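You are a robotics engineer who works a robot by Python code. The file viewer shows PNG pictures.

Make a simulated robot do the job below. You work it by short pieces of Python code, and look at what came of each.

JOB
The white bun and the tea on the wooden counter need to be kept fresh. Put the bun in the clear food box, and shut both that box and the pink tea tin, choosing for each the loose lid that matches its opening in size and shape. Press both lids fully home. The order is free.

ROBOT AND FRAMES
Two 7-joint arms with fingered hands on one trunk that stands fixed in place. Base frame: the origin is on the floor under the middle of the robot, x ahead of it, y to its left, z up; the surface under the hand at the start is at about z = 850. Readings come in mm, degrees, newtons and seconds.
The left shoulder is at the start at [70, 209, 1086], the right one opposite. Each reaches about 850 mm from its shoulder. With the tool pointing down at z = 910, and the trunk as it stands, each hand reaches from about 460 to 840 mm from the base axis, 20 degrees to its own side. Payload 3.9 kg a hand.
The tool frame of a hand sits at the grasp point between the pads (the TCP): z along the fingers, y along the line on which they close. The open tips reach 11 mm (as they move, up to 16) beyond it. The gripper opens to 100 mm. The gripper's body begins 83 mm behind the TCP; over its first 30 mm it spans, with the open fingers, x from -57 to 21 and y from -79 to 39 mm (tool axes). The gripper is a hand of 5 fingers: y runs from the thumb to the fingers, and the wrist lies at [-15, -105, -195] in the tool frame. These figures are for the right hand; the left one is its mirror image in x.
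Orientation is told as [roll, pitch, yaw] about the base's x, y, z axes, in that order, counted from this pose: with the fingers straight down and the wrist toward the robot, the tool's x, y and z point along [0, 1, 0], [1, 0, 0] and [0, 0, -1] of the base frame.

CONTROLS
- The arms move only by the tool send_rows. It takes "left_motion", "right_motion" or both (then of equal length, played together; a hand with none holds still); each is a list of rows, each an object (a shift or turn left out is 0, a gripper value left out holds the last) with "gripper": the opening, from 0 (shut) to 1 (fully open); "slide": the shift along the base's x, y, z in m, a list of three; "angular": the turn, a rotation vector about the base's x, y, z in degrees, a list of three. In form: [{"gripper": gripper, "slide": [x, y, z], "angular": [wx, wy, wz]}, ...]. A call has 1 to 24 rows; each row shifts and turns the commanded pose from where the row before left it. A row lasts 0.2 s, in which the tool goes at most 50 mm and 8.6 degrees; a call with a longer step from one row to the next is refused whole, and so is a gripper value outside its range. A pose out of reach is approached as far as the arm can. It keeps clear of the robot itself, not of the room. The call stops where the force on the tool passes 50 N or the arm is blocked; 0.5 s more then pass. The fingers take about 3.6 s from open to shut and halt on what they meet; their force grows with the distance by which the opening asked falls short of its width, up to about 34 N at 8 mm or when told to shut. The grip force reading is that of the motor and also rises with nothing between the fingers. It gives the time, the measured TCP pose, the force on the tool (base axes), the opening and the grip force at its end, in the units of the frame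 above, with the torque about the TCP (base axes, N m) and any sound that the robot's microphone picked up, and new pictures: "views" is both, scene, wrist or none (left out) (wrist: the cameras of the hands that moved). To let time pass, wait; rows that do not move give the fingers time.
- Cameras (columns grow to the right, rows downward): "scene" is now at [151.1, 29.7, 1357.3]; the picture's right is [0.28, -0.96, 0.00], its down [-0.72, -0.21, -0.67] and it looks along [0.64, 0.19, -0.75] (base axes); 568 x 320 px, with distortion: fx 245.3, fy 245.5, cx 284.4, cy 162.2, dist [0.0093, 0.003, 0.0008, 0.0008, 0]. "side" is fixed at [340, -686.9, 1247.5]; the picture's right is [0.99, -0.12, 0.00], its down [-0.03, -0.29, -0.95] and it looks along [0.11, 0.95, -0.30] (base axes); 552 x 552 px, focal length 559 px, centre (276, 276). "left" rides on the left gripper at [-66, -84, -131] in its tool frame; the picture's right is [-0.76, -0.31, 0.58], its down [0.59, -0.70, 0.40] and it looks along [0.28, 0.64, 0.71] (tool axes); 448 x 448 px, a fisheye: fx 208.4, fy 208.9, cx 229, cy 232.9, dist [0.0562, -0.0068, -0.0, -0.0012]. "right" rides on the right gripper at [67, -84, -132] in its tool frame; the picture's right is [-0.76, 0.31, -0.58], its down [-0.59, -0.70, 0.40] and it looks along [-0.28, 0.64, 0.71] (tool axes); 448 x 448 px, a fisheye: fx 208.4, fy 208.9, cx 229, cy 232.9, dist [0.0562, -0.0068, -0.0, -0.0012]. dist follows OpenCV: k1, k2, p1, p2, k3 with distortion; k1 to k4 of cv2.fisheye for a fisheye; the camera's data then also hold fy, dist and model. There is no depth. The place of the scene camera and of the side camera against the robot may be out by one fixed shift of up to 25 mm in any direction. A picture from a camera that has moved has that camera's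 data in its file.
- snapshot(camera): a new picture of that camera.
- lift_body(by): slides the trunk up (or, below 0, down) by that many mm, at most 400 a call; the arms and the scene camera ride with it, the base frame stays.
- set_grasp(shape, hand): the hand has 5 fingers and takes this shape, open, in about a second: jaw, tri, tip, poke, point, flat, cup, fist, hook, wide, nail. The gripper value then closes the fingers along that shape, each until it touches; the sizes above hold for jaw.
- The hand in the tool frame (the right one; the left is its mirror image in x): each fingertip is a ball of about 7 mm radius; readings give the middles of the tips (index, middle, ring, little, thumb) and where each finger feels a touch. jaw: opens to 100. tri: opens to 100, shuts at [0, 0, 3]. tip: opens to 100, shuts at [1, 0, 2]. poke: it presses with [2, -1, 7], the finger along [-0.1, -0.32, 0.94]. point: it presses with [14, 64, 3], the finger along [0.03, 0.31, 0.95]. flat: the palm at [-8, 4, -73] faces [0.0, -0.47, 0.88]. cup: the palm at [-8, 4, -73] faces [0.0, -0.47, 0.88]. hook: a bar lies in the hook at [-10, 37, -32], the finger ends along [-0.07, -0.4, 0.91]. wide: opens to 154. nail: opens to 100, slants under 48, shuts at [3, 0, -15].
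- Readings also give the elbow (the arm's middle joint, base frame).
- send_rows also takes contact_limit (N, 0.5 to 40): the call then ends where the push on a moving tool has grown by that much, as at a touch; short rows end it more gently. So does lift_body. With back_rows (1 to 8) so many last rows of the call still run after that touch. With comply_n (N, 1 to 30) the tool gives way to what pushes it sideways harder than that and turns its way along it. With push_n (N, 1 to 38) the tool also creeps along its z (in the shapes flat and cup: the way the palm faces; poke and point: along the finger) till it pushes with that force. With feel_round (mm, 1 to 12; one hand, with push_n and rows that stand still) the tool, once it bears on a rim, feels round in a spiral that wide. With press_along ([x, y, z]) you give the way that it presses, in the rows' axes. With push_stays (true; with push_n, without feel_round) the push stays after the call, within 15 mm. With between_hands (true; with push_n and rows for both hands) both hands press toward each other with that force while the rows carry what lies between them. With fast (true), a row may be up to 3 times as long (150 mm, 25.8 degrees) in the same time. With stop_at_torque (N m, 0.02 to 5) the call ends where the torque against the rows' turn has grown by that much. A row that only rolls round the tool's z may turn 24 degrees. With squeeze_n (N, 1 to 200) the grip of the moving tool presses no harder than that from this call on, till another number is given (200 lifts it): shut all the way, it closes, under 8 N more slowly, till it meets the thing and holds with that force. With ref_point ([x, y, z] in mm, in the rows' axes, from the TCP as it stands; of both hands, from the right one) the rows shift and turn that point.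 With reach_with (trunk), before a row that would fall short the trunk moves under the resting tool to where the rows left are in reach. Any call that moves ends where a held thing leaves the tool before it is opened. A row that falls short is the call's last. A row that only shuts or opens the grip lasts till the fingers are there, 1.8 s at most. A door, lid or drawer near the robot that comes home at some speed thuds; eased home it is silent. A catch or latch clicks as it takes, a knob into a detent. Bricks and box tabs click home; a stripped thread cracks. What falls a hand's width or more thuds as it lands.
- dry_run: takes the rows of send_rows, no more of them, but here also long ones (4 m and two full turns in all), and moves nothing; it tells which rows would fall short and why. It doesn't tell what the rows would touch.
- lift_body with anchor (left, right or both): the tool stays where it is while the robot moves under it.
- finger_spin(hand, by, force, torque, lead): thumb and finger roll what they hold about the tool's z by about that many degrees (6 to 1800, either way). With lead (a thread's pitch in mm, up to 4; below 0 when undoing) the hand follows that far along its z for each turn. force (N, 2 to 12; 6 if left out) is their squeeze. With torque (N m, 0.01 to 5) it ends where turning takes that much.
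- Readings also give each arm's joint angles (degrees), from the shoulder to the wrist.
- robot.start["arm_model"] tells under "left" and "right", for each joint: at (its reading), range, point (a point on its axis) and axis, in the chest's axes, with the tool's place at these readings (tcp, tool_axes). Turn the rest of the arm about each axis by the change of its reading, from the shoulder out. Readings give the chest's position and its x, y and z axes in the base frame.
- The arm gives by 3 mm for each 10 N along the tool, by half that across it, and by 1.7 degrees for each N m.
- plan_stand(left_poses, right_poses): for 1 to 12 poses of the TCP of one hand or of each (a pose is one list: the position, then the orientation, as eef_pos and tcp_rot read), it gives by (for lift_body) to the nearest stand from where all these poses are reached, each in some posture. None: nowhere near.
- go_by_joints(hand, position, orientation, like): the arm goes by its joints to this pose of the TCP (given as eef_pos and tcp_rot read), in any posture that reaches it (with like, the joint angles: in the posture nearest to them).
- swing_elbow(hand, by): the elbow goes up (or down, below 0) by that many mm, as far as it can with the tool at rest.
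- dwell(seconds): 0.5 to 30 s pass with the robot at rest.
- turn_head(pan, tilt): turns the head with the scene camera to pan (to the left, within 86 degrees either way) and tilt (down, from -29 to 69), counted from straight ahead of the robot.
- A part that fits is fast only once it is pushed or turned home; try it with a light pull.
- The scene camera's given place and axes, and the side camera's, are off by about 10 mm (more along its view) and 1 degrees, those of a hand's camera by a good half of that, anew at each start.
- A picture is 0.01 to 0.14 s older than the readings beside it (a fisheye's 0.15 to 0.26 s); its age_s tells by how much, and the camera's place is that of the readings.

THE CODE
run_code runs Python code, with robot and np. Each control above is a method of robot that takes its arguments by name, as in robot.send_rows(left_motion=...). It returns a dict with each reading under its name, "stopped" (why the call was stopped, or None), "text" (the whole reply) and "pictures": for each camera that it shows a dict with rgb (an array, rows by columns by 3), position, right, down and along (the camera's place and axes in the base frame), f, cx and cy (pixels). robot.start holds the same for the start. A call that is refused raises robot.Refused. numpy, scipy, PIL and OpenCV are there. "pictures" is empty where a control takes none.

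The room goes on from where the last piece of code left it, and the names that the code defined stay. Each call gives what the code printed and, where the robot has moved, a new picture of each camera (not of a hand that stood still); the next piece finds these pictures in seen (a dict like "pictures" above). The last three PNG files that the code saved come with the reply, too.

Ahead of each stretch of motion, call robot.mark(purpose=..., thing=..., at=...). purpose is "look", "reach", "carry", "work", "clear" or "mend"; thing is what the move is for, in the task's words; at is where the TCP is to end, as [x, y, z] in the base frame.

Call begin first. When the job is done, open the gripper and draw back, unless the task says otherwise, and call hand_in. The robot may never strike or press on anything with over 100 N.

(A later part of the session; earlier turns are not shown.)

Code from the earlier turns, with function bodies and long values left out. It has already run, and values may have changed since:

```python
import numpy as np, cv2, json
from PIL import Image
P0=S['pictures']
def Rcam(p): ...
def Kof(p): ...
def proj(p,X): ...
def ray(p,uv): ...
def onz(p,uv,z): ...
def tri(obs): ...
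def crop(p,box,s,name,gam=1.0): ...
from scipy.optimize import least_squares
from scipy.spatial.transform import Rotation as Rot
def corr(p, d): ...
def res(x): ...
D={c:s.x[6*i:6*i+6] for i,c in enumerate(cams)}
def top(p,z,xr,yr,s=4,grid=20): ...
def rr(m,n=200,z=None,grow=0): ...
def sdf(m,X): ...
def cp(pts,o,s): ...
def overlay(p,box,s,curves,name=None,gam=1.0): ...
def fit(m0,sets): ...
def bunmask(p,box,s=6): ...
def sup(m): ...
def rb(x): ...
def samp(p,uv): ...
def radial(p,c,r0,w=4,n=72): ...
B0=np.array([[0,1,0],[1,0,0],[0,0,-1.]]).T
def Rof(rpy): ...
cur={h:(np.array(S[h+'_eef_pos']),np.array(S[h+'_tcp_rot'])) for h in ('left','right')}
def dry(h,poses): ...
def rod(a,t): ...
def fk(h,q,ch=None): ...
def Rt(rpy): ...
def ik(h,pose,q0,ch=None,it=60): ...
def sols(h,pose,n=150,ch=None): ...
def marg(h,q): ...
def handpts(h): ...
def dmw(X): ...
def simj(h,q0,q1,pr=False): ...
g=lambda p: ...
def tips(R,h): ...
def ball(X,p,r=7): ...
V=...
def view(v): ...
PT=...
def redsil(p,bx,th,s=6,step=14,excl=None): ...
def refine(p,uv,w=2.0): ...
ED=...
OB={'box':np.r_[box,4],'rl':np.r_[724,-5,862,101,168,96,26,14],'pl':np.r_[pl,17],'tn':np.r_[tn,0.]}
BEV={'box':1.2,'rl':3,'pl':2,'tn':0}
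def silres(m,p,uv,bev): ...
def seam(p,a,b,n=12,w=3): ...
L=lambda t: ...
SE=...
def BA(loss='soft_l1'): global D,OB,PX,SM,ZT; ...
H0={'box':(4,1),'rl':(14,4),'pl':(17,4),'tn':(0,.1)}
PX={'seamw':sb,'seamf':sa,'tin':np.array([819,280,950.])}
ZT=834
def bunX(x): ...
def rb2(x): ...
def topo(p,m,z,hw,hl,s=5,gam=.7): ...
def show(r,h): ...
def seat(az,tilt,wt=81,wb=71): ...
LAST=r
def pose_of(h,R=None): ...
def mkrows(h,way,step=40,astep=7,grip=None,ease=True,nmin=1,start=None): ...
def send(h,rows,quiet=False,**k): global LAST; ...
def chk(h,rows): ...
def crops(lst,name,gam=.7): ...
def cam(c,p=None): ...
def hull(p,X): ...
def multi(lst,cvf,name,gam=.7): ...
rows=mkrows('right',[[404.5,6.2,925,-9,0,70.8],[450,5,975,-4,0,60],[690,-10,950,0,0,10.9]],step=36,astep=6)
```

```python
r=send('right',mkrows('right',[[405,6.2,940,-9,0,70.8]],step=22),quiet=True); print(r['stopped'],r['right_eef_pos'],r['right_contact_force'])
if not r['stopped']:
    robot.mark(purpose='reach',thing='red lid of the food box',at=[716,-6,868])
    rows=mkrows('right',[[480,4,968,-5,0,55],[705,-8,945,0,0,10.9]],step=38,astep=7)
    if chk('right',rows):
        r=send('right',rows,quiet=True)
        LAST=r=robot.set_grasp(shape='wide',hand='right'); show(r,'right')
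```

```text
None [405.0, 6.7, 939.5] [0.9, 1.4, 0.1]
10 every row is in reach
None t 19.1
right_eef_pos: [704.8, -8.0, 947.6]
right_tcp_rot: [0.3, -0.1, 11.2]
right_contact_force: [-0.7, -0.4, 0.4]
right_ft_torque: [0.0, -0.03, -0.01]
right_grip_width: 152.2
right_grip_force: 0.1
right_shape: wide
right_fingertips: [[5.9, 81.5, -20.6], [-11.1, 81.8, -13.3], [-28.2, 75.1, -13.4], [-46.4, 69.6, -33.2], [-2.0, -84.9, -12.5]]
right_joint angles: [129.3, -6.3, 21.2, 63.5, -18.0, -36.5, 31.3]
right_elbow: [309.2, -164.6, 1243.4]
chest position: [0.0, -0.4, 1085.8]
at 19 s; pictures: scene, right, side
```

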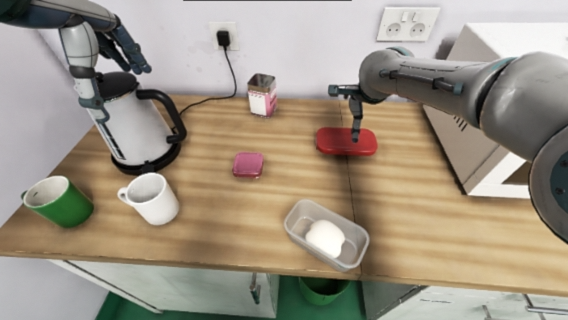

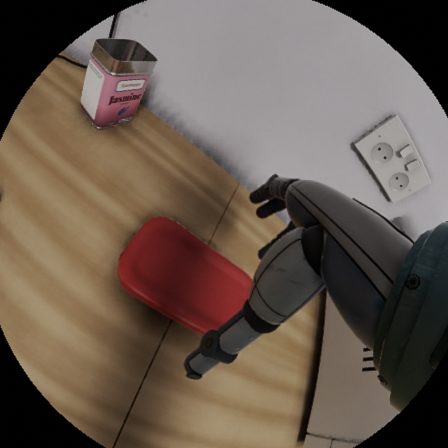

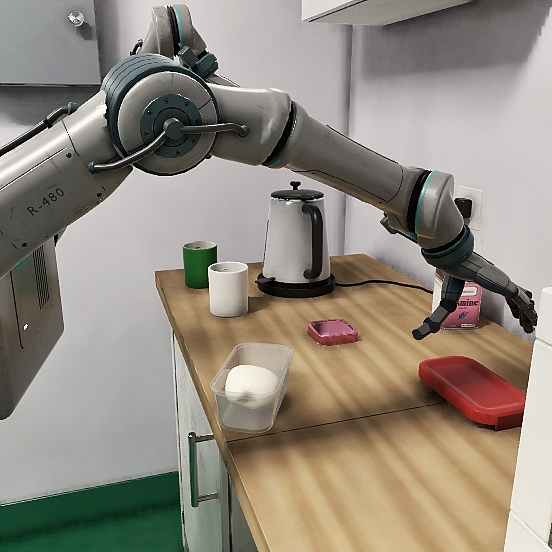

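```python
V['r5']=('right',seen['right']); V['sc5']=('scene',seen['scene']); V['sd5']=('side',seen['side']); R5=r
cvs=lambda p:[rr(OB['box'][:7]),rr(OB['rl'][:7],z=OB['rl'][2]-3),rr(OB['rl'][:7],z=OB['rl'][2]-OB['rl'][7]),rr(OB['tn'][:7],80)]
multi([('right',(70,25,280,350),4),('side',(195,320,315,450),8)],cvs,'a.png',.6)
crops([(seen['right'],(75,28,170,135),10),(V['r3'][1],(120,195,250,380),6)],'b.png',.6)
crops([(seen['scene'],(275,190,380,280),8),(P0['scene'],(275,190,380,280),8)],'c.png',1)
print(seen['scene']['position'],seen['scene']['along'])
```

```text
[ 151.1   29.7 1356.6] [ 0.6  0.2 -0.7]
at 19 s; pictures: a.png, b.png, c.png
```

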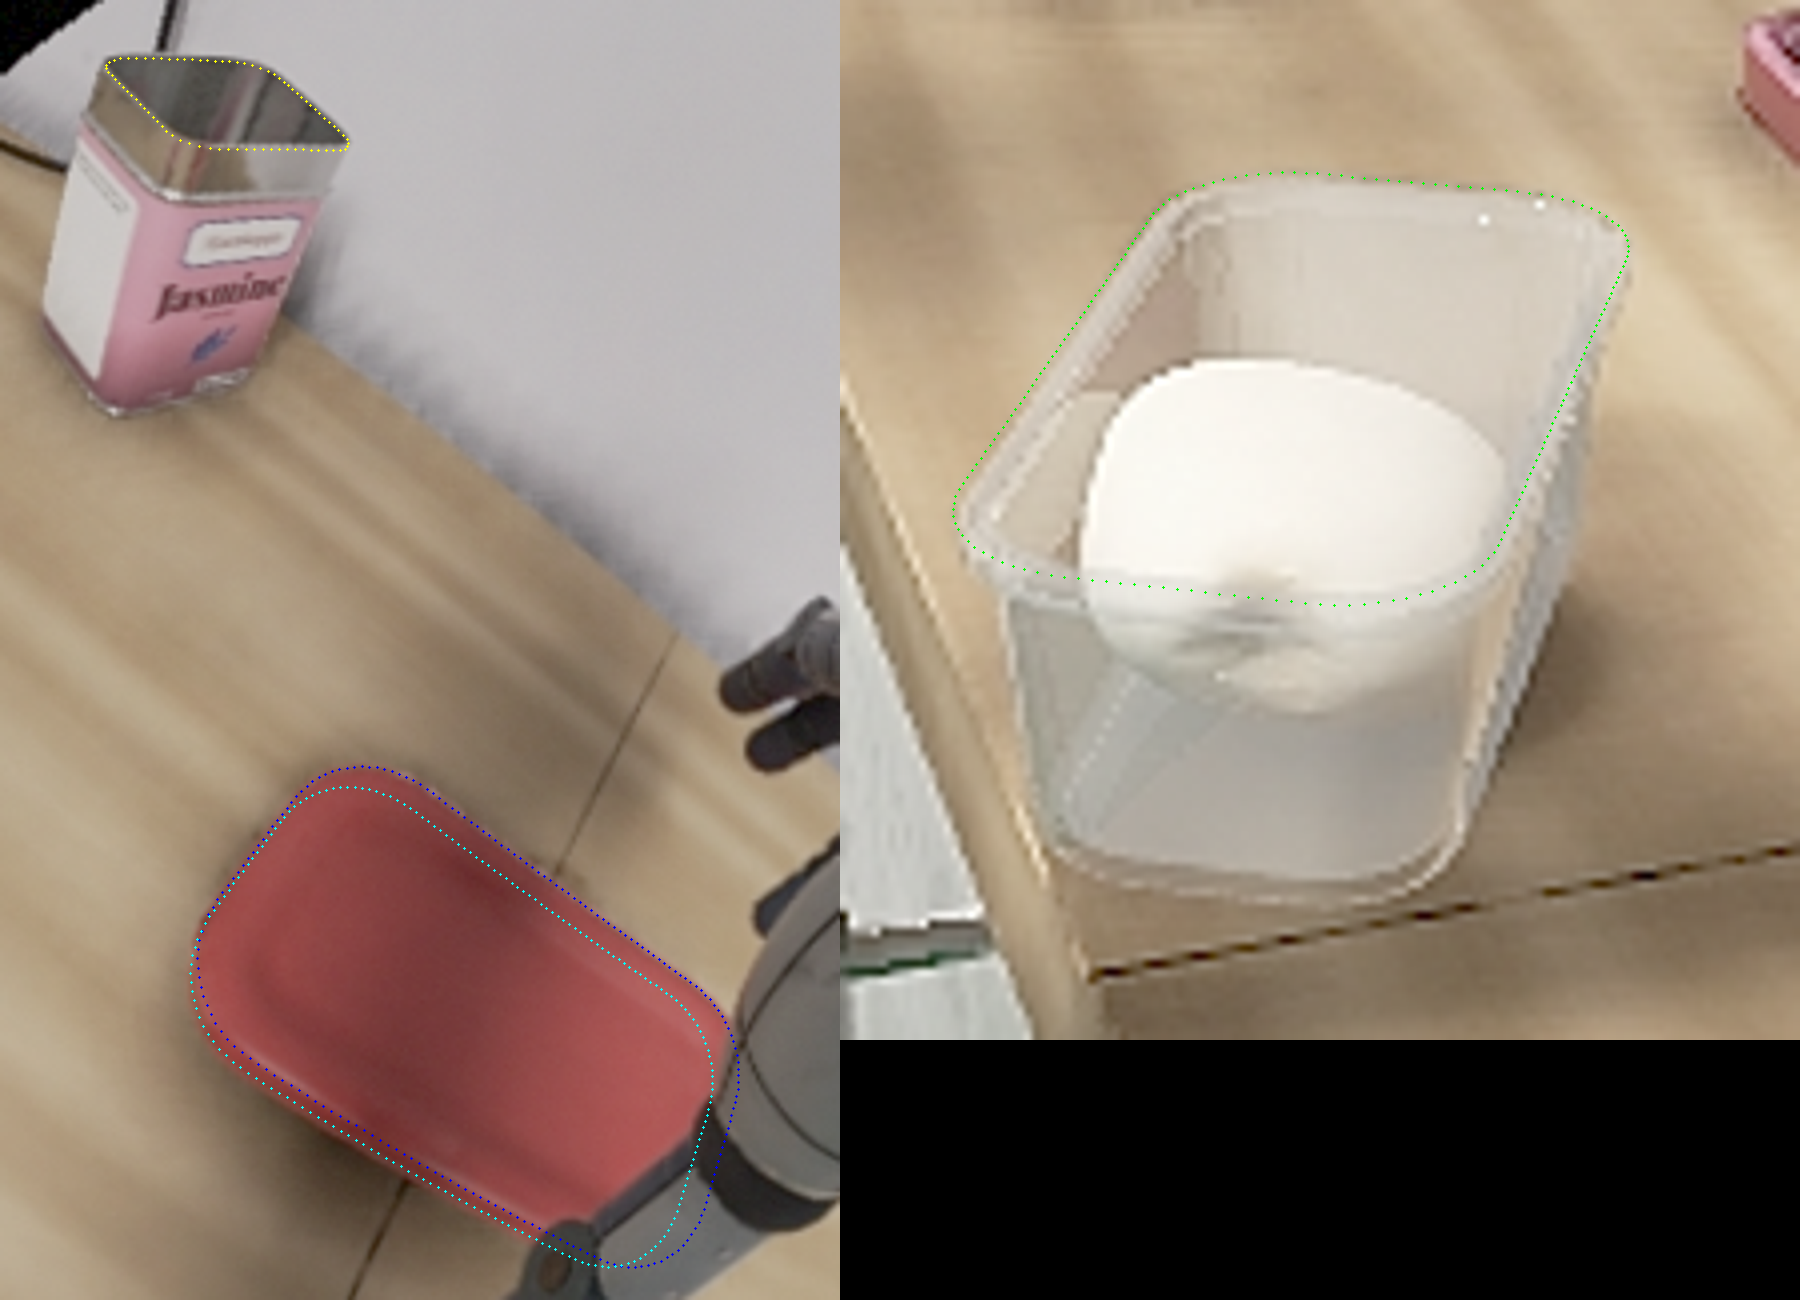

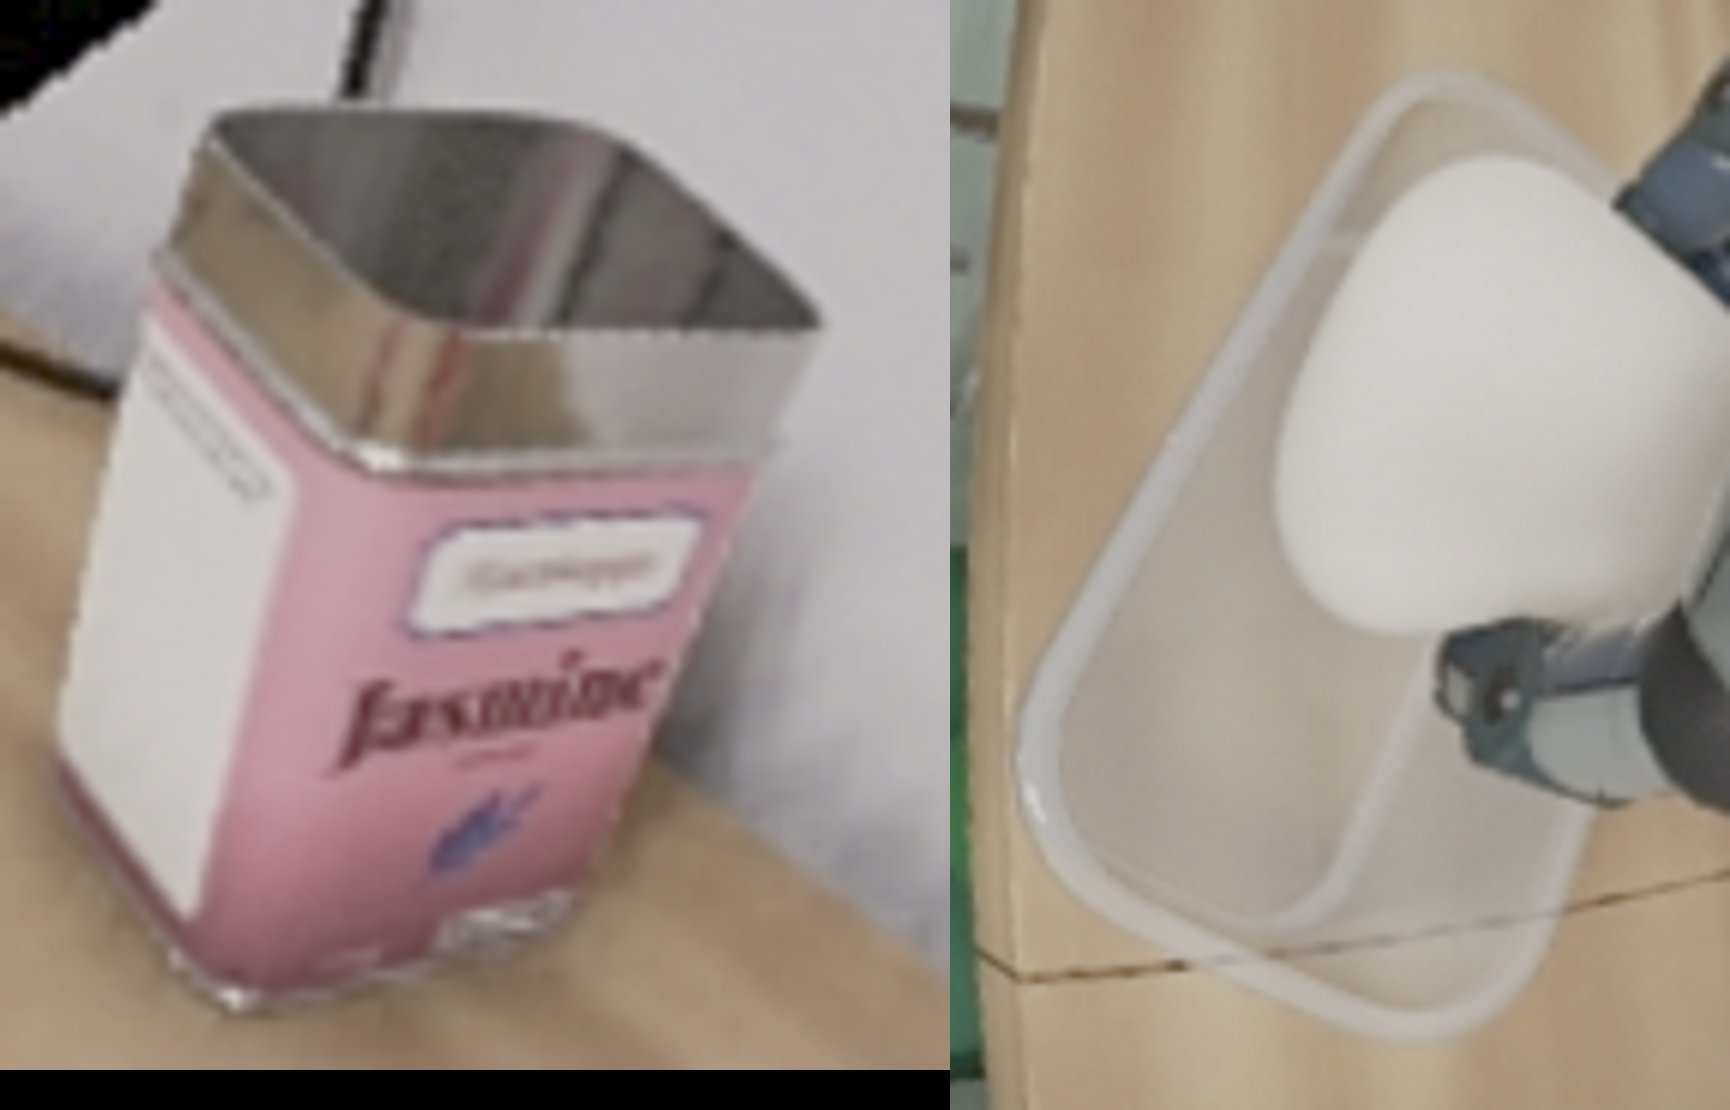

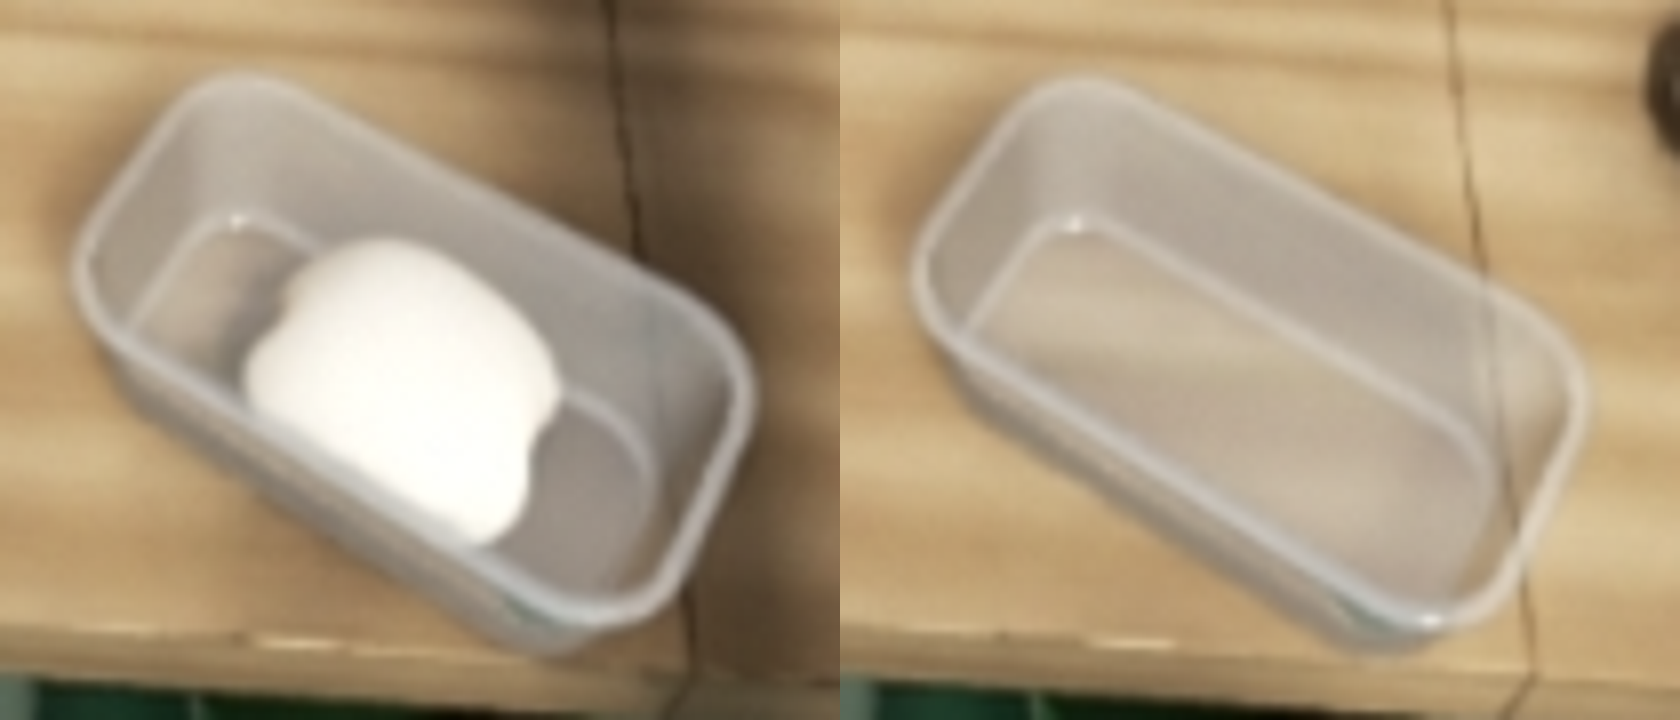

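```python
uv=refine(V['r5'][1],redsil(V['r5'][1],(110,208,262,345),.27,step=30),1.0)
keep=~((uv[:,0]>203)&(uv[:,1]>281)); ED.append(['rl','r5',uv[keep],.7])
ED.append(['tn','r5',cp([(215,122),(260,108),(400,108),(540,117),(610,135),(700,205),(790,280),(822,322),(750,330),(600,330),(450,328),(380,305),(300,230),(230,155)],(75,28),10),.5])
ED.append(['box','r3',cp([(1600,155),(1530,100),(1450,69),(1390,85),(1330,170),(1250,300),(1170,437),(1100,560),(1040,665),(1017,750),(1030,830),(1080,900),(1160,955),(1260,1000),(1370,1038),(1440,1042),(1510,1005),(1555,935),(1588,830)],(120,195),6)-[950/6,0],.5])
OB['box2']=OB['box'].copy(); H0['box2']=(4,1); BEV['box2']=1.2; SAME=[('box','box2')]
sc_old=[(1085,73),(1030,92),(980,157),(930,225),(912,275),(930,330),(1000,385),(1100,450),(1200,512),(1300,572),(1440,632),(1500,605),(1550,510),(1590,410),(1570,340),(1500,280),(1400,225),(1300,170),(1200,113),(1140,83)]
sc_new=[(245,71),(190,90),(140,157),(90,225),(72,275),(90,330),(160,385),(260,450),(360,510),(460,570),(605,628),(665,602),(718,505),(758,405),(738,338),(665,278),(560,220),(460,166),(360,110),(300,80)]
for e in ED:
    if e[0]=='box' and e[1]=='sc0': e[2]=cp(sc_old,(275,190),8)-[105,0]
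ED.append(['box2','sc5',cp(sc_new,(275,190),8),.5])
ED.append(['box2','r4',cp([(548,80),(515,100),(470,185),(410,300),(340,440),(280,550),(245,640),(245,730),(290,820),(360,870),(450,912),(550,941),(615,920),(655,850),(685,720),(640,160),(595,103)],(110,150),4),.8])
ED.append(['box2','sd5',cp([(1290,177),(1200,186),(1160,218),(1080,330),(1010,440),(957,530),(975,572),(1050,603),(1340,643),(1440,630),(1510,580),(1580,405),(1634,255),(1600,210),(1500,192)],(195,320),8)-[105,0],.7])
PT['seamf']['r3']=cp((1017-950,977),(120,195),6); PT['seamf']['r4']=cp((145,878),(110,150),4); PT['seamw']['r5']=cp((680,632),(70,25),4)
sa=PX['seamf']; sb=PX['seamw']
SE[3]=('sd0',SE[3][1][1:]); SE[4]=('r1',np.delete(SE[4][1],1,0))
SE+=[('r2',seam(view('r2'),L(.03),L(.45),8,4)),('r3',seam(view('r3'),L(.2),L(.45),5,4)),('r5',np.r_[seam(view('r5'),L(.27),L(.48),5,4),seam(view('r5'),L(.78),L(.95),3,4)])]
rep=BA(); rep(); print(); print(D,OB,PX,ZT,sep='\n')
```

```text
seamw sc0 [0.  0.3]; seamw r0 [ 1.1 -0.6]; seamw l0 [-0.9 -0.4]; seamw r5 [-0.9  1.3]; seamf sc0 [ 0.3 -0.4]; seamf sd0 [-0.6 -0. ]; seamf r0 [-0.5  0.1]; seamf r1 [ 0.1 -0. ]; seamf r3 [2.4 1.4]; seamf r4 [-0.3 -0.4]; tin sc0 [ 0.2 -0.2]; tin sd0 [-0.4  0.2]; tin r0 [0.  0.4]; tin l0 [-0.4  0.1]; tin r1 [ 1. -0.]; 
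KN sd0 [ 0.7 -0.4] [0.3 1.4]
KN sd0 [0.8 0.5] [0.5 0.5]
KN r1 [ 0.1 -0.7] [1.  1.7]
KN l0 [ 0.3 -0.9] [0.3 0.4]
 rl sc0 -0.09 0.29
 rl r0 0.0 0.24
 rl l0 -0.2 0.28
 rl sd0 0.03 0.22
 box sc0 0.04 0.44
 box sd0 -0.07 0.54
 box r1 -0.28 0.47
 box l0 0.01 0.24
 box r0 -0.48 0.58
 pl r1 0.03 0.37
 pl l0 0.07 0.17
 pl sd0 0.17 0.6
 pl sc0 -0.08 0.16
 pl r0 -0.18 0.49
 tn sd0 0.27 0.42
 tn l0 -0.11 0.16
 tn r0 -0.1 0.23
 tn sc0 0.09 0.19
 rl r5 0.08 0.4
 tn r5 -0.01 0.3
 box r3 0.41 0.64
 box2 sc5 0.26 0.5
 box2 r4 0.09 1.01
 box2 sd5 0.21 0.47
seam sc0 [ 0.2  0.1 -0.2 -0.   0.4 -0.8 -0.3 -0.1  0.2]
seam r0 [0.1 0.3 0.2 0.1 0.2 0.7 0.6 0.1 0.5]
seam l0 [ 0.1 -0.1  0.1 -0.1 -0.2 -0.6  0.1 -0.1]
seam sd0 [-0.2 -0.4 -0.   0.3  0.2]
seam r1 [-0.3 -0.1 -0.2  0.1 -0.2 -0.4 -0.4]
seam r2 [-0.4 -0.3 -0.1 -0.1 -0.   0.2 -0.   0.2]
seam r3 [1.2 1.5 1.6 1.5 1.6]
seam r5 [-0.8 -0.7 -0.7 -0.5 -0.5 -0.5 -0.2 -0.3]
{'scene': array([ 12.6, -18.4,   3.9,  -0.7,   0.5,   1.2]), 'side': array([13.2,  0. , -8.9,  0.5, -0.1, -0. ]), 'left': array([ -0.9,  -3.1, -13.9,   0. ,   0.4,   0.3]), 'right': array([ 2.7,  1.8, -7.6, -0.3,  0.2, -0.1])}
{'box': array([401.7,   5.3, 910.1,  71.2, 162.5,  90.8,  26.7,   4.5]), 'rl': array([714.3, -10.7, 876.5, 101.2, 170.2,  98.4,  30.4,  16.5]), 'pl': array([564.1, 234.8, 868.2,  12. ,  77.4,  77.4,  17.7,  17. ]), 'tn': array([811.1, 271.3, 965.6,  -4.5,  70.7,  70.1,  12.8,   0. ]), 'box2': array([403.5,   4.1, 910.2,  71.8, 162.5,  90.8,  26.7,   4.5])}
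{'seamw': array([935.4,  31.7, 850. ]), 'seamf': array([359.8, -81.4, 849.5]), 'tin': array([810.4, 271.1, 963.8])}
849.772142432613
at 19 s; pictures: none, as the robot has not moved
```

```python
rows=mkrows('right',[[712.8,-5.8,905,0,0,11.2],[712.8,-5.8,869.5,0,0,11.2]],step=20,grip=0.77)
if chk('right',rows): r=send('right',rows,squeeze_n=20)
```

```text
6 every row is in reach
None t 20.8
right_eef_pos: [714.5, -7.4, 867.9]
right_tcp_rot: [-0.1, 0.1, 11.1]
right_contact_force: [-0.2, -0.9, 0.1]
right_ft_torque: [-0.02, 0.02, -0.01]
right_grip_width: 118.2
right_grip_force: 0.1
right_shape: wide
right_fingertips: [[5.9, 64.3, -4.8], [-10.2, 65.9, -0.1], [-28.2, 67.6, -5.2], [-44.1, 62.4, -27.2], [-0.1, -66.5, -1.6]]
right_joint angles: [120.3, -9.5, 16.8, 60.6, -20.2, -28.7, 31.3]
right_elbow: [327.1, -152.9, 1205.0]
right joints allow a turn about the tool's z of: [10.0, -50.0]
chest position: [-0.1, -0.3, 1085.8]
at 21 s; pictures: scene, right, side
```

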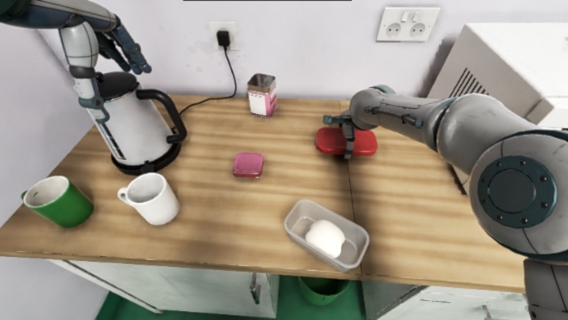

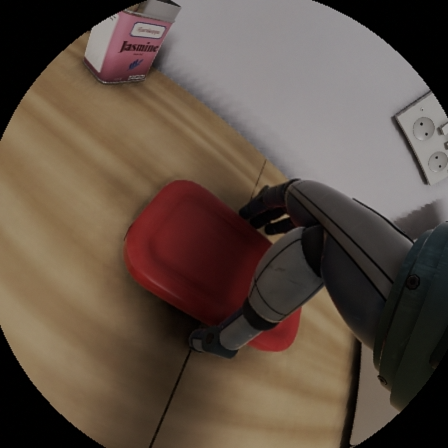

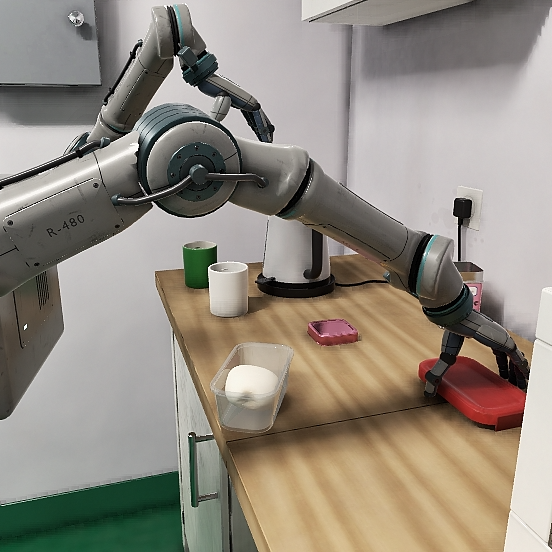

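```python
V['r6']=('right',seen['right']); R6=r
multi([('right',(110,165,320,370),5),('side',(400,320,540,440),6)],cvs,'a.png',.5)
r=send('right',[dict(gripper=0.52)],squeeze_n=18)
```

```text
None t 22.1
right_eef_pos: [715.1, -6.7, 868.4]
right_tcp_rot: [0.0, 0.0, 11.1]
right_contact_force: [0.3, -0.2, 2.0]
right_mean force: [-0.07, -0.14, 0.37]
right_ft_torque: [0.07, 0.0, 0.05]
right_grip_width: 93.8
right_grip_force: 18.5
right_shape: wide
right_fingertips: [[6.0, 53.3, 0.6], [-11.5, 50.3, 4.0], [-28.4, 49.4, 0.9], [-42.7, 45.0, -15.1], [1.8, -56.5, 2.7]]
right_touch: [[6.1, 44.9, -9.0], [-11.1, 45.4, 4.7], [-28.2, 44.7, -5.9], -, [1.5, -52.3, 1.3]]
right_joint angles: [120.4, -9.5, 16.8, 60.7, -20.2, -28.6, 31.2]
right_elbow: [327.1, -152.9, 1205.0]
right joints allow a turn about the tool's z of: [10.0, -50.0]
chest position: [-0.2, -0.4, 1085.8]
at 22 s; pictures: scene, right, side, a.png
```

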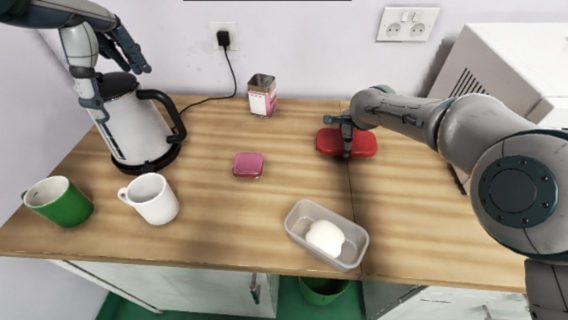

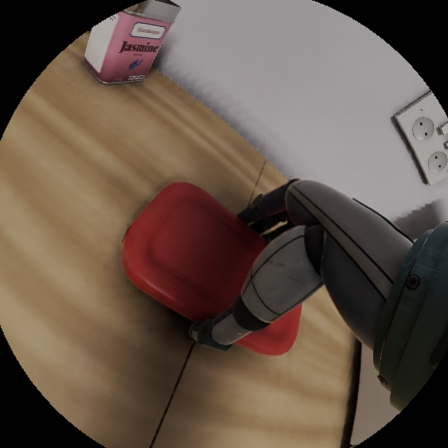

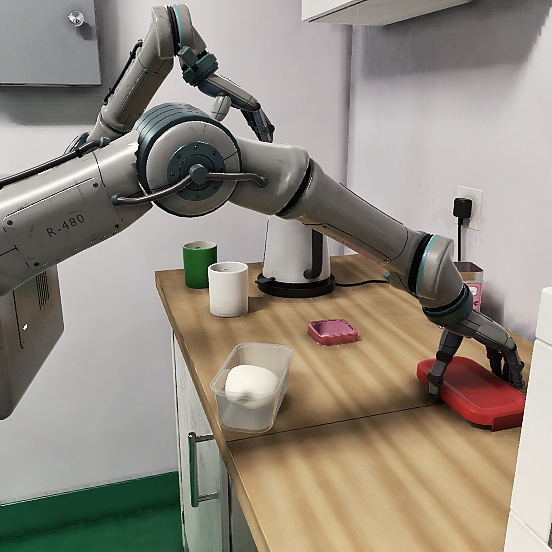

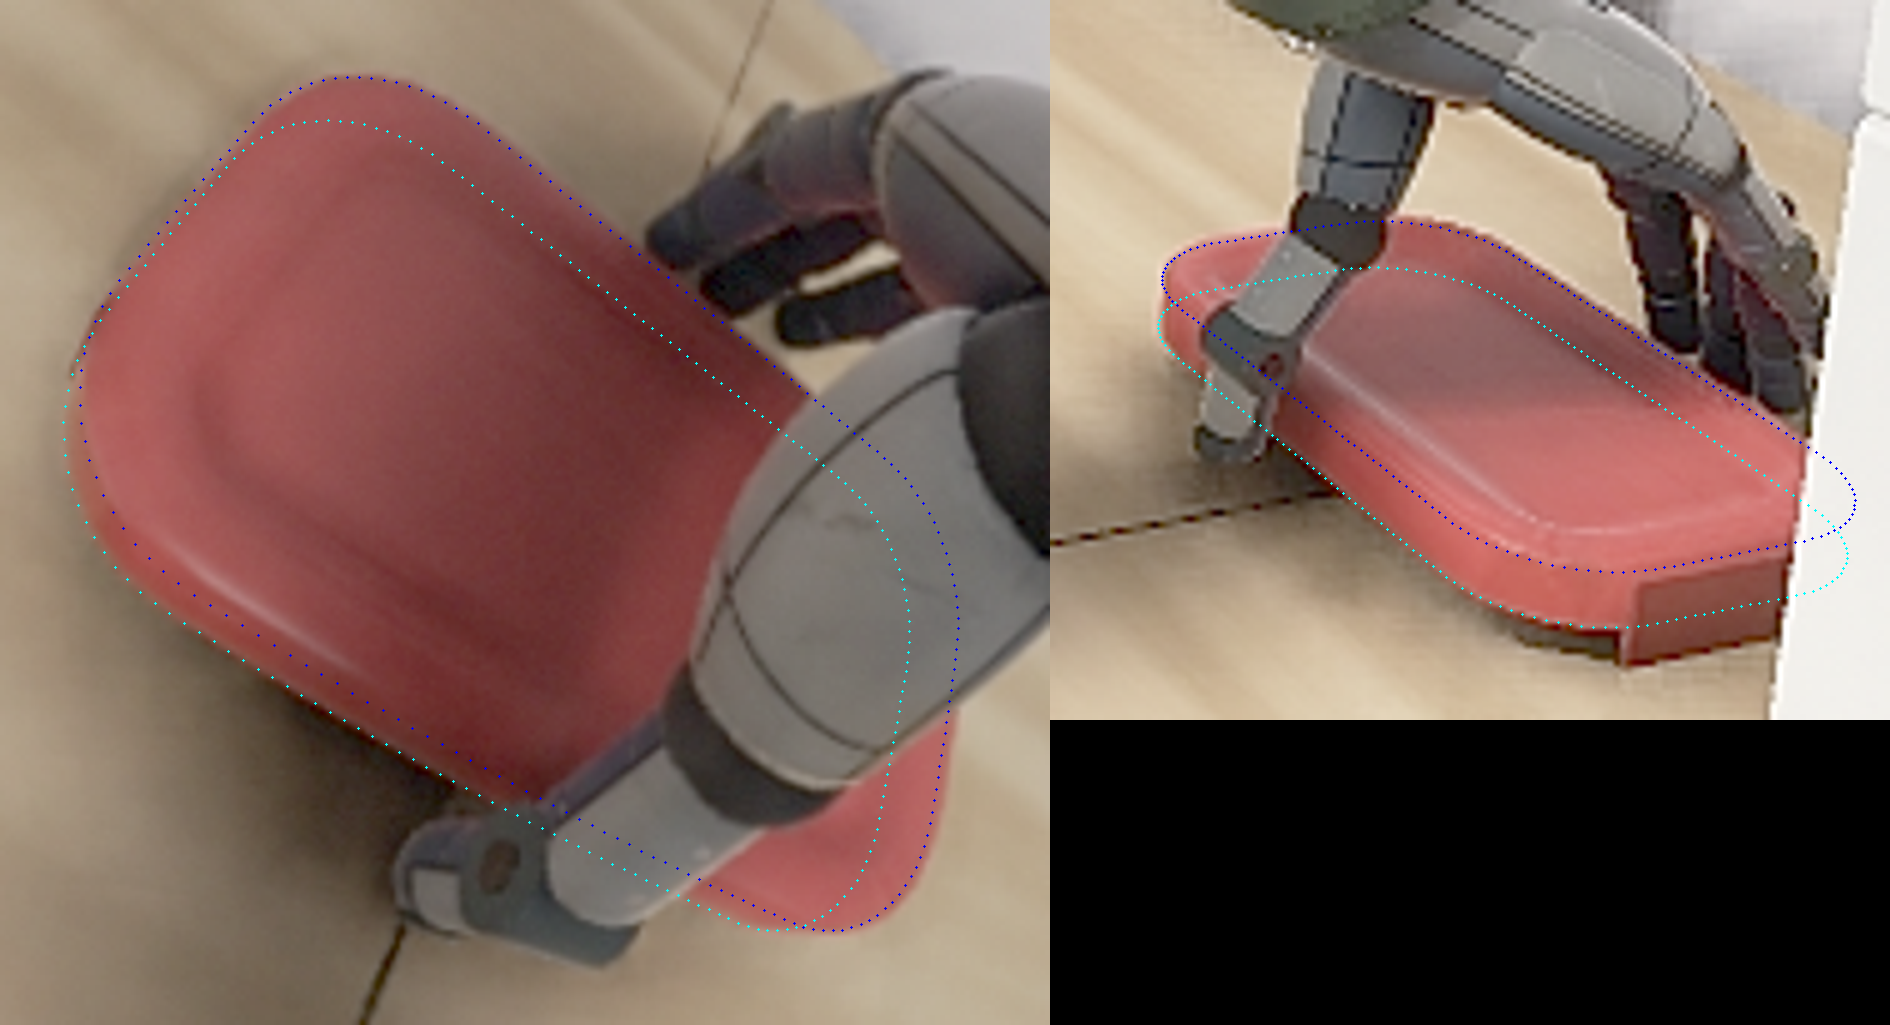

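```python
V['r7']=('right',seen['right']); R7=r
rows=mkrows('right',[[708,-6.5,905,0,0,10],[600,-2,955,0,0,0],[460,5,955,0,0,-15],[408.3,6.7,941,0,0,-18.2]],step=32)
if chk('right',rows):
    robot.mark(purpose='carry',thing='red lid of the food box',at=[408,7,908])
    r=send('right',rows)
```

```text
13 every row is in reach
None t 25.1
right_eef_pos: [405.8, 6.1, 940.5]
right_tcp_rot: [-0.3, 0.0, -18.2]
right_contact_force: [-0.9, 0.9, -0.1]
right_ft_torque: [-0.03, 0.0, -0.02]
right_grip_width: 96.3
right_grip_force: 17.7
right_shape: wide
right_fingertips: [[6.1, 51.8, -0.1], [-11.1, 49.1, 4.3], [-28.4, 49.4, 0.9], [-42.7, 43.9, -16.0], [0.5, -58.0, 4.1]]
right_touch: [[6.3, 44.4, -8.0], [-11.1, 44.1, 3.5], [-27.4, 44.1, -7.1], -, [0.6, -52.6, -0.4]]
right_joint angles: [169.8, -4.6, 45.9, 127.3, -49.0, -49.7, 124.4]
right_elbow: [140.2, -165.7, 1360.9]
right joints allow a turn about the tool's z of: [30.0, -350.0]
chest position: [-0.2, -0.5, 1086.2]
at 25 s; pictures: scene, right, side
```

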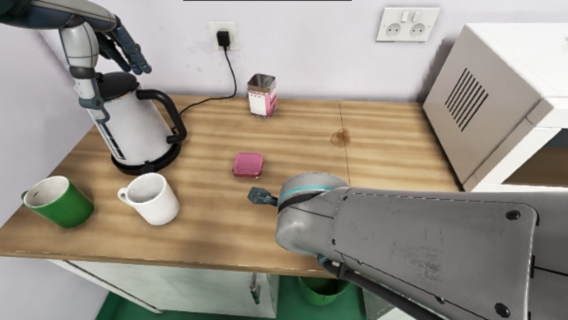

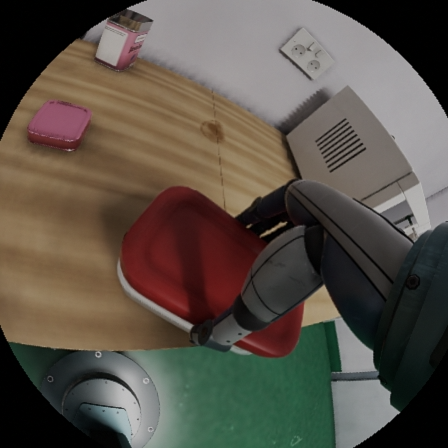

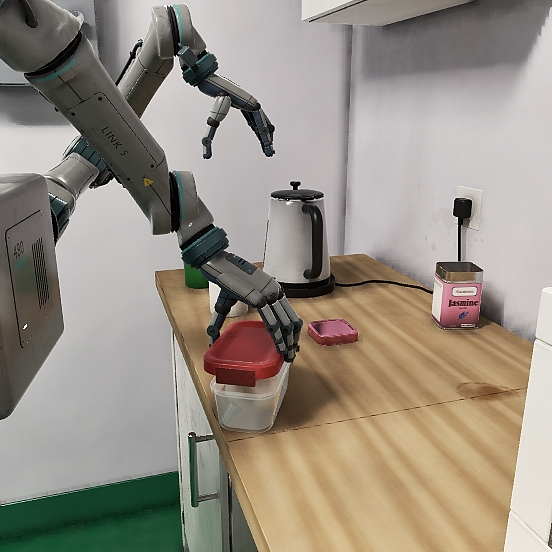

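```python
V['r8']=('right',seen['right']); V['sd8']=('side',seen['side']); R8=r
V['l8']=('left',robot.snapshot(camera='left')['pictures']['left'])
def local(p,c,rv):
    # camera expressed in the frame of an object tilted by rv (deg about base x,y) round point c
    Q=Rot.from_rotvec(np.radians([rv[0],rv[1],0])).as_matrix(); q=dict(p)
    q['position']=c+Q.T@(p['position']-c)
    for k in('right','down','along'): q[k]=Q.T@p[k]
    return q
def fit6(m,sets,bev,tilt=True,zs=100):
    def f(x):
        mm=m.copy(); mm[:4]=x[:4]
        return np.concatenate([silres(mm,local(p,x[:3],x[4:6]),uv,bev) for p,uv in sets]+[x[4:6]*(0.1 if tilt else 1000),[(x[2]-m[2])/zs]])
    s=least_squares(f,np.r_[m[:4],0,0],loss='cauchy',f_scale=.5); return s.x,np.median(abs(s.fun))
def curve6(m,x,dz,n=150):
    mm=m.copy(); mm[:4]=x[:4]; X=rr(mm[:7],n,z=x[2]-dz); return (X-x[:3])@Rot.from_rotvec(np.radians([x[4],x[5],0])).as_matrix().T+x[:3]
def redr(v):
    uv=refine(V[v][1],redsil(V[v][1],(110,165,320,370),.27,step=30),1.0); uv=uv[~((uv[:,0]>196)&(uv[:,1]>240))&~((uv[:,0]>232)&(uv[:,1]>205))]
    u2=refine(V[v][1],redsil(V[v][1],(232,300,320,370),.27,step=15),1.0); u2=u2[((u2[:,0]>296)&(u2[:,1]>312))|((u2[:,1]>346)&(u2[:,0]>255))|((u2[:,0]>285)&(u2[:,1]>335))]
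    return np.r_[uv,u2]
m=OB['rl'].copy()
for v,R in (('r6',R6),('r7',R7)):
    x,e=fit6(m,[(view(v),redr(v))],3); print(v,x,e,(x[:3]-R['right_eef_pos'])@Rt(R['right_tcp_rot']))
m[:4]=[400,4,948,71.8]
us=refine(V['sd8'][1],redsil(V['sd8'][1],(195,310,300,395),.27,step=15),1.0)
us=us[((us[:,0]<214)&(us[:,1]>347))|((us[:,1]<327)&(us[:,0]>232)&(us[:,0]<258))|((us[:,0]>259)&(us[:,1]>364))]
ur=redr('r8')
for sets in ([(view('r8'),ur)],[(view('r8'),ur),(view('sd8'),us)]):
    x,e=fit6(m,sets,3); print(x,e,(x[:3]-R8['right_eef_pos'])@Rt(R8['right_tcp_rot']))
cv_=[rr(OB['box2'][:7],z=OB['box2'][2]-3.5),curve6(m,x,3),curve6(m,x,m[7])]
def multiv(lst,cv_,name,gam=.6):
    ims=[overlay(view(v),b,s,cv_,None,gam) for v,b,s in lst]; H=max(i.shape[0] for i in ims)
    Image.fromarray(np.hstack([np.pad(i,((0,H-i.shape[0]),(0,0),(0,0))) for i in ims])).save(name)
multiv([('r8',(110,175,310,370),5),('sd8',(195,305,310,440),8)],cv_,'a.png')
multiv([('l8',(370,180,448,290),8),('r8',(15,0,165,160),6)],cv_+[rr(OB['pl'][:7],z=866),rr(OB['tn'][:7])],'b.png')
```

```text
r6 [714.3 -11.3 877.  101.3   0.    0.5] 0.2065509320004207 [-3.8 -1.  -9.1]
r7 [711.7 -12.4 879.4 100.9  -0.    0.7] 0.23918218249562592 [ -4.9  -4.4 -11. ]
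[398.9   3.7 948.1  71.5  -2.7   1. ] 0.16671725138923732 [-4.4 -5.8 -7.6]
[399.1   3.7 948.1  71.7  -2.6   1.2] 0.21703640839413493 [-4.5 -5.6 -7.6]
at 25 s; pictures: a.png, b.png
```

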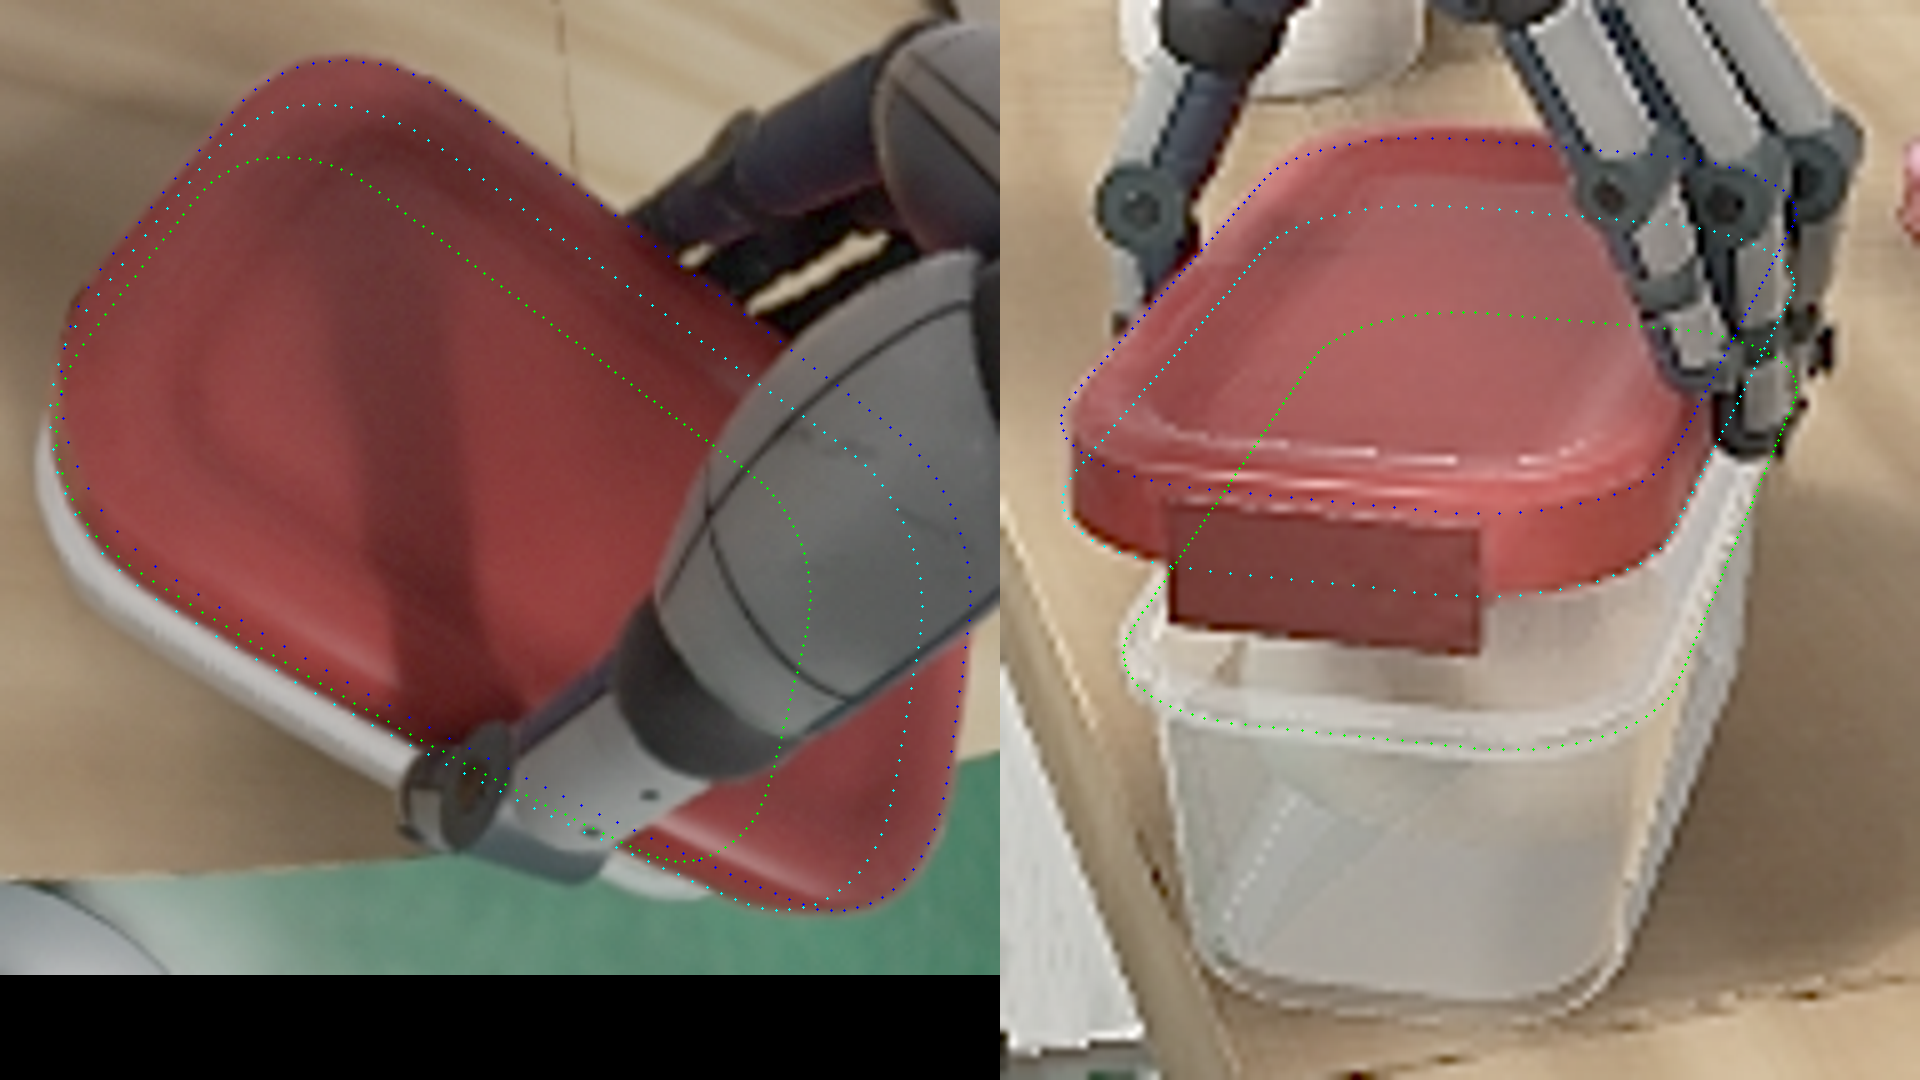

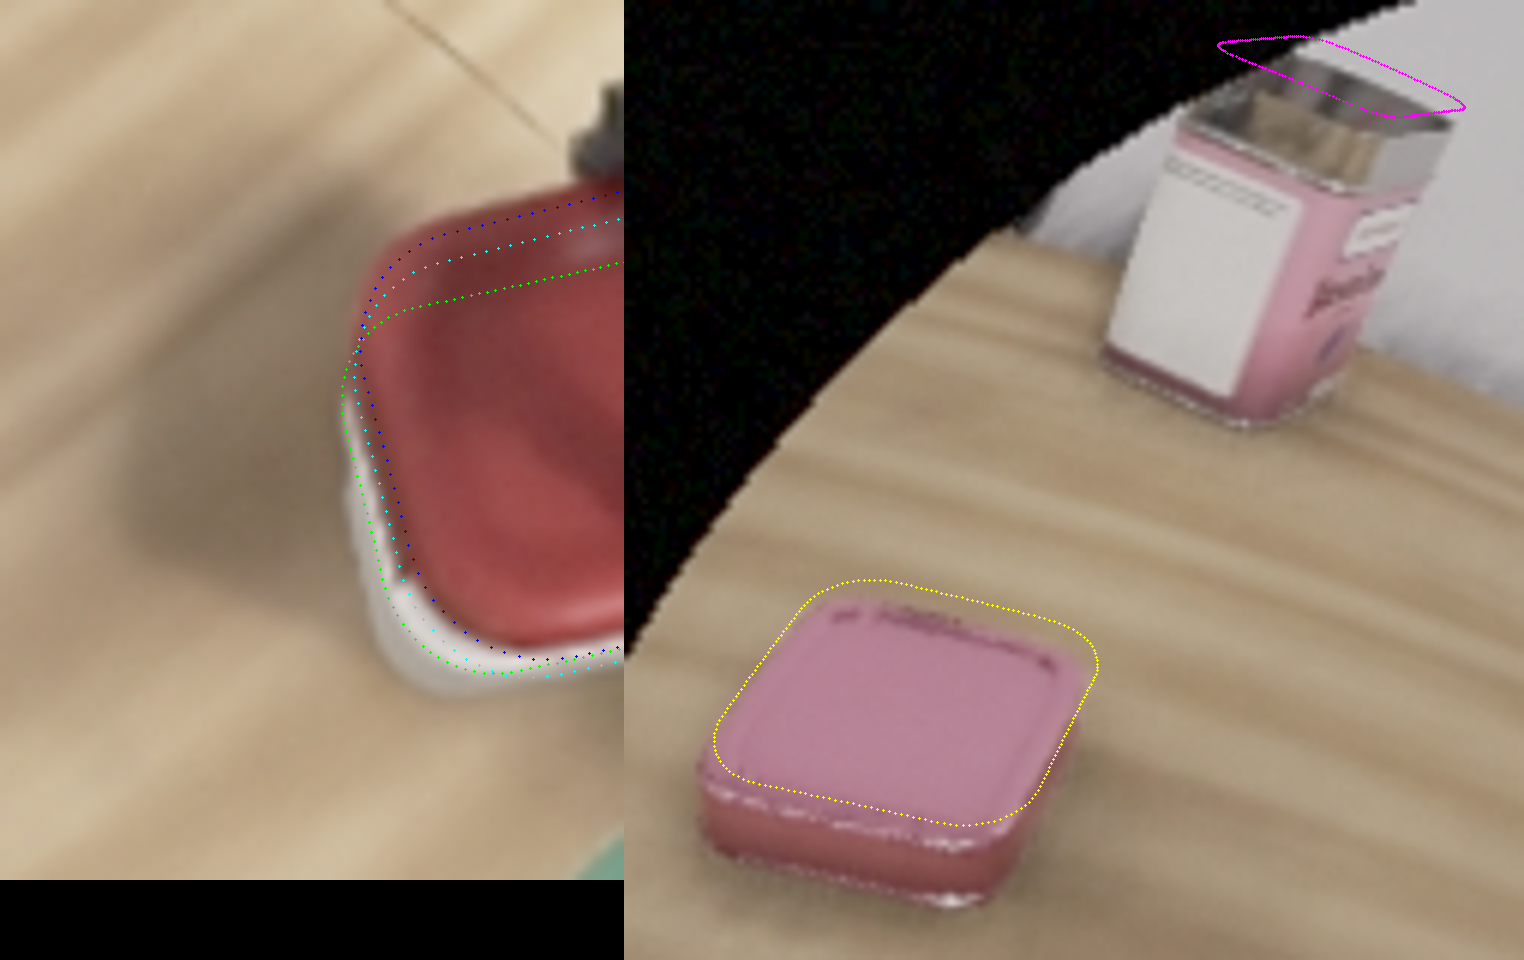

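```python
s1=robot.snapshot(camera='right'); print(s1['text']); pn2=s1['pictures']['right']
print(pn2['position'],V['r8'][1]['position'],pn2['age_s'],V['r8'][1]['age_s'])
print(cv2.phaseCorrelate(g(pn2)[60:170,20:150],g(V['r8'][1])[60:170,20:150]))
ps2=robot.snapshot(camera='side')['pictures']['side']
print(cv2.phaseCorrelate(g(ps2)[250:380,190:310],g(V['sd8'][1])[250:380,190:310]))
p,R,_,_=fk('right',R8['right_joint angles']); print(p,Rot.from_matrix(R@B0.T).as_euler('xyz',degrees=True))
V['r8']=('right',pn2); V['sd8']=('side',ps2)
multiv([('r8',(10,0,330,380),3),('sd8',(195,305,310,440),8)],cv_+[rr(OB['pl'][:7],z=866),rr(OB['tn'][:7])],'a.png')
```

```text
taken
[ 345.7   96.6 1068.2] [ 345.7   96.6 1068.2] 0.232 0.232
((0.5064230310590858, -0.006239767273598318), 0.9961551647421755)
((0.006526595684306358, 0.4962589944814937), 0.9985288669592068)
[405.3   6.1 940.1] [ -0.2   0.  -18.3]
at 25 s; pictures: a.png
```

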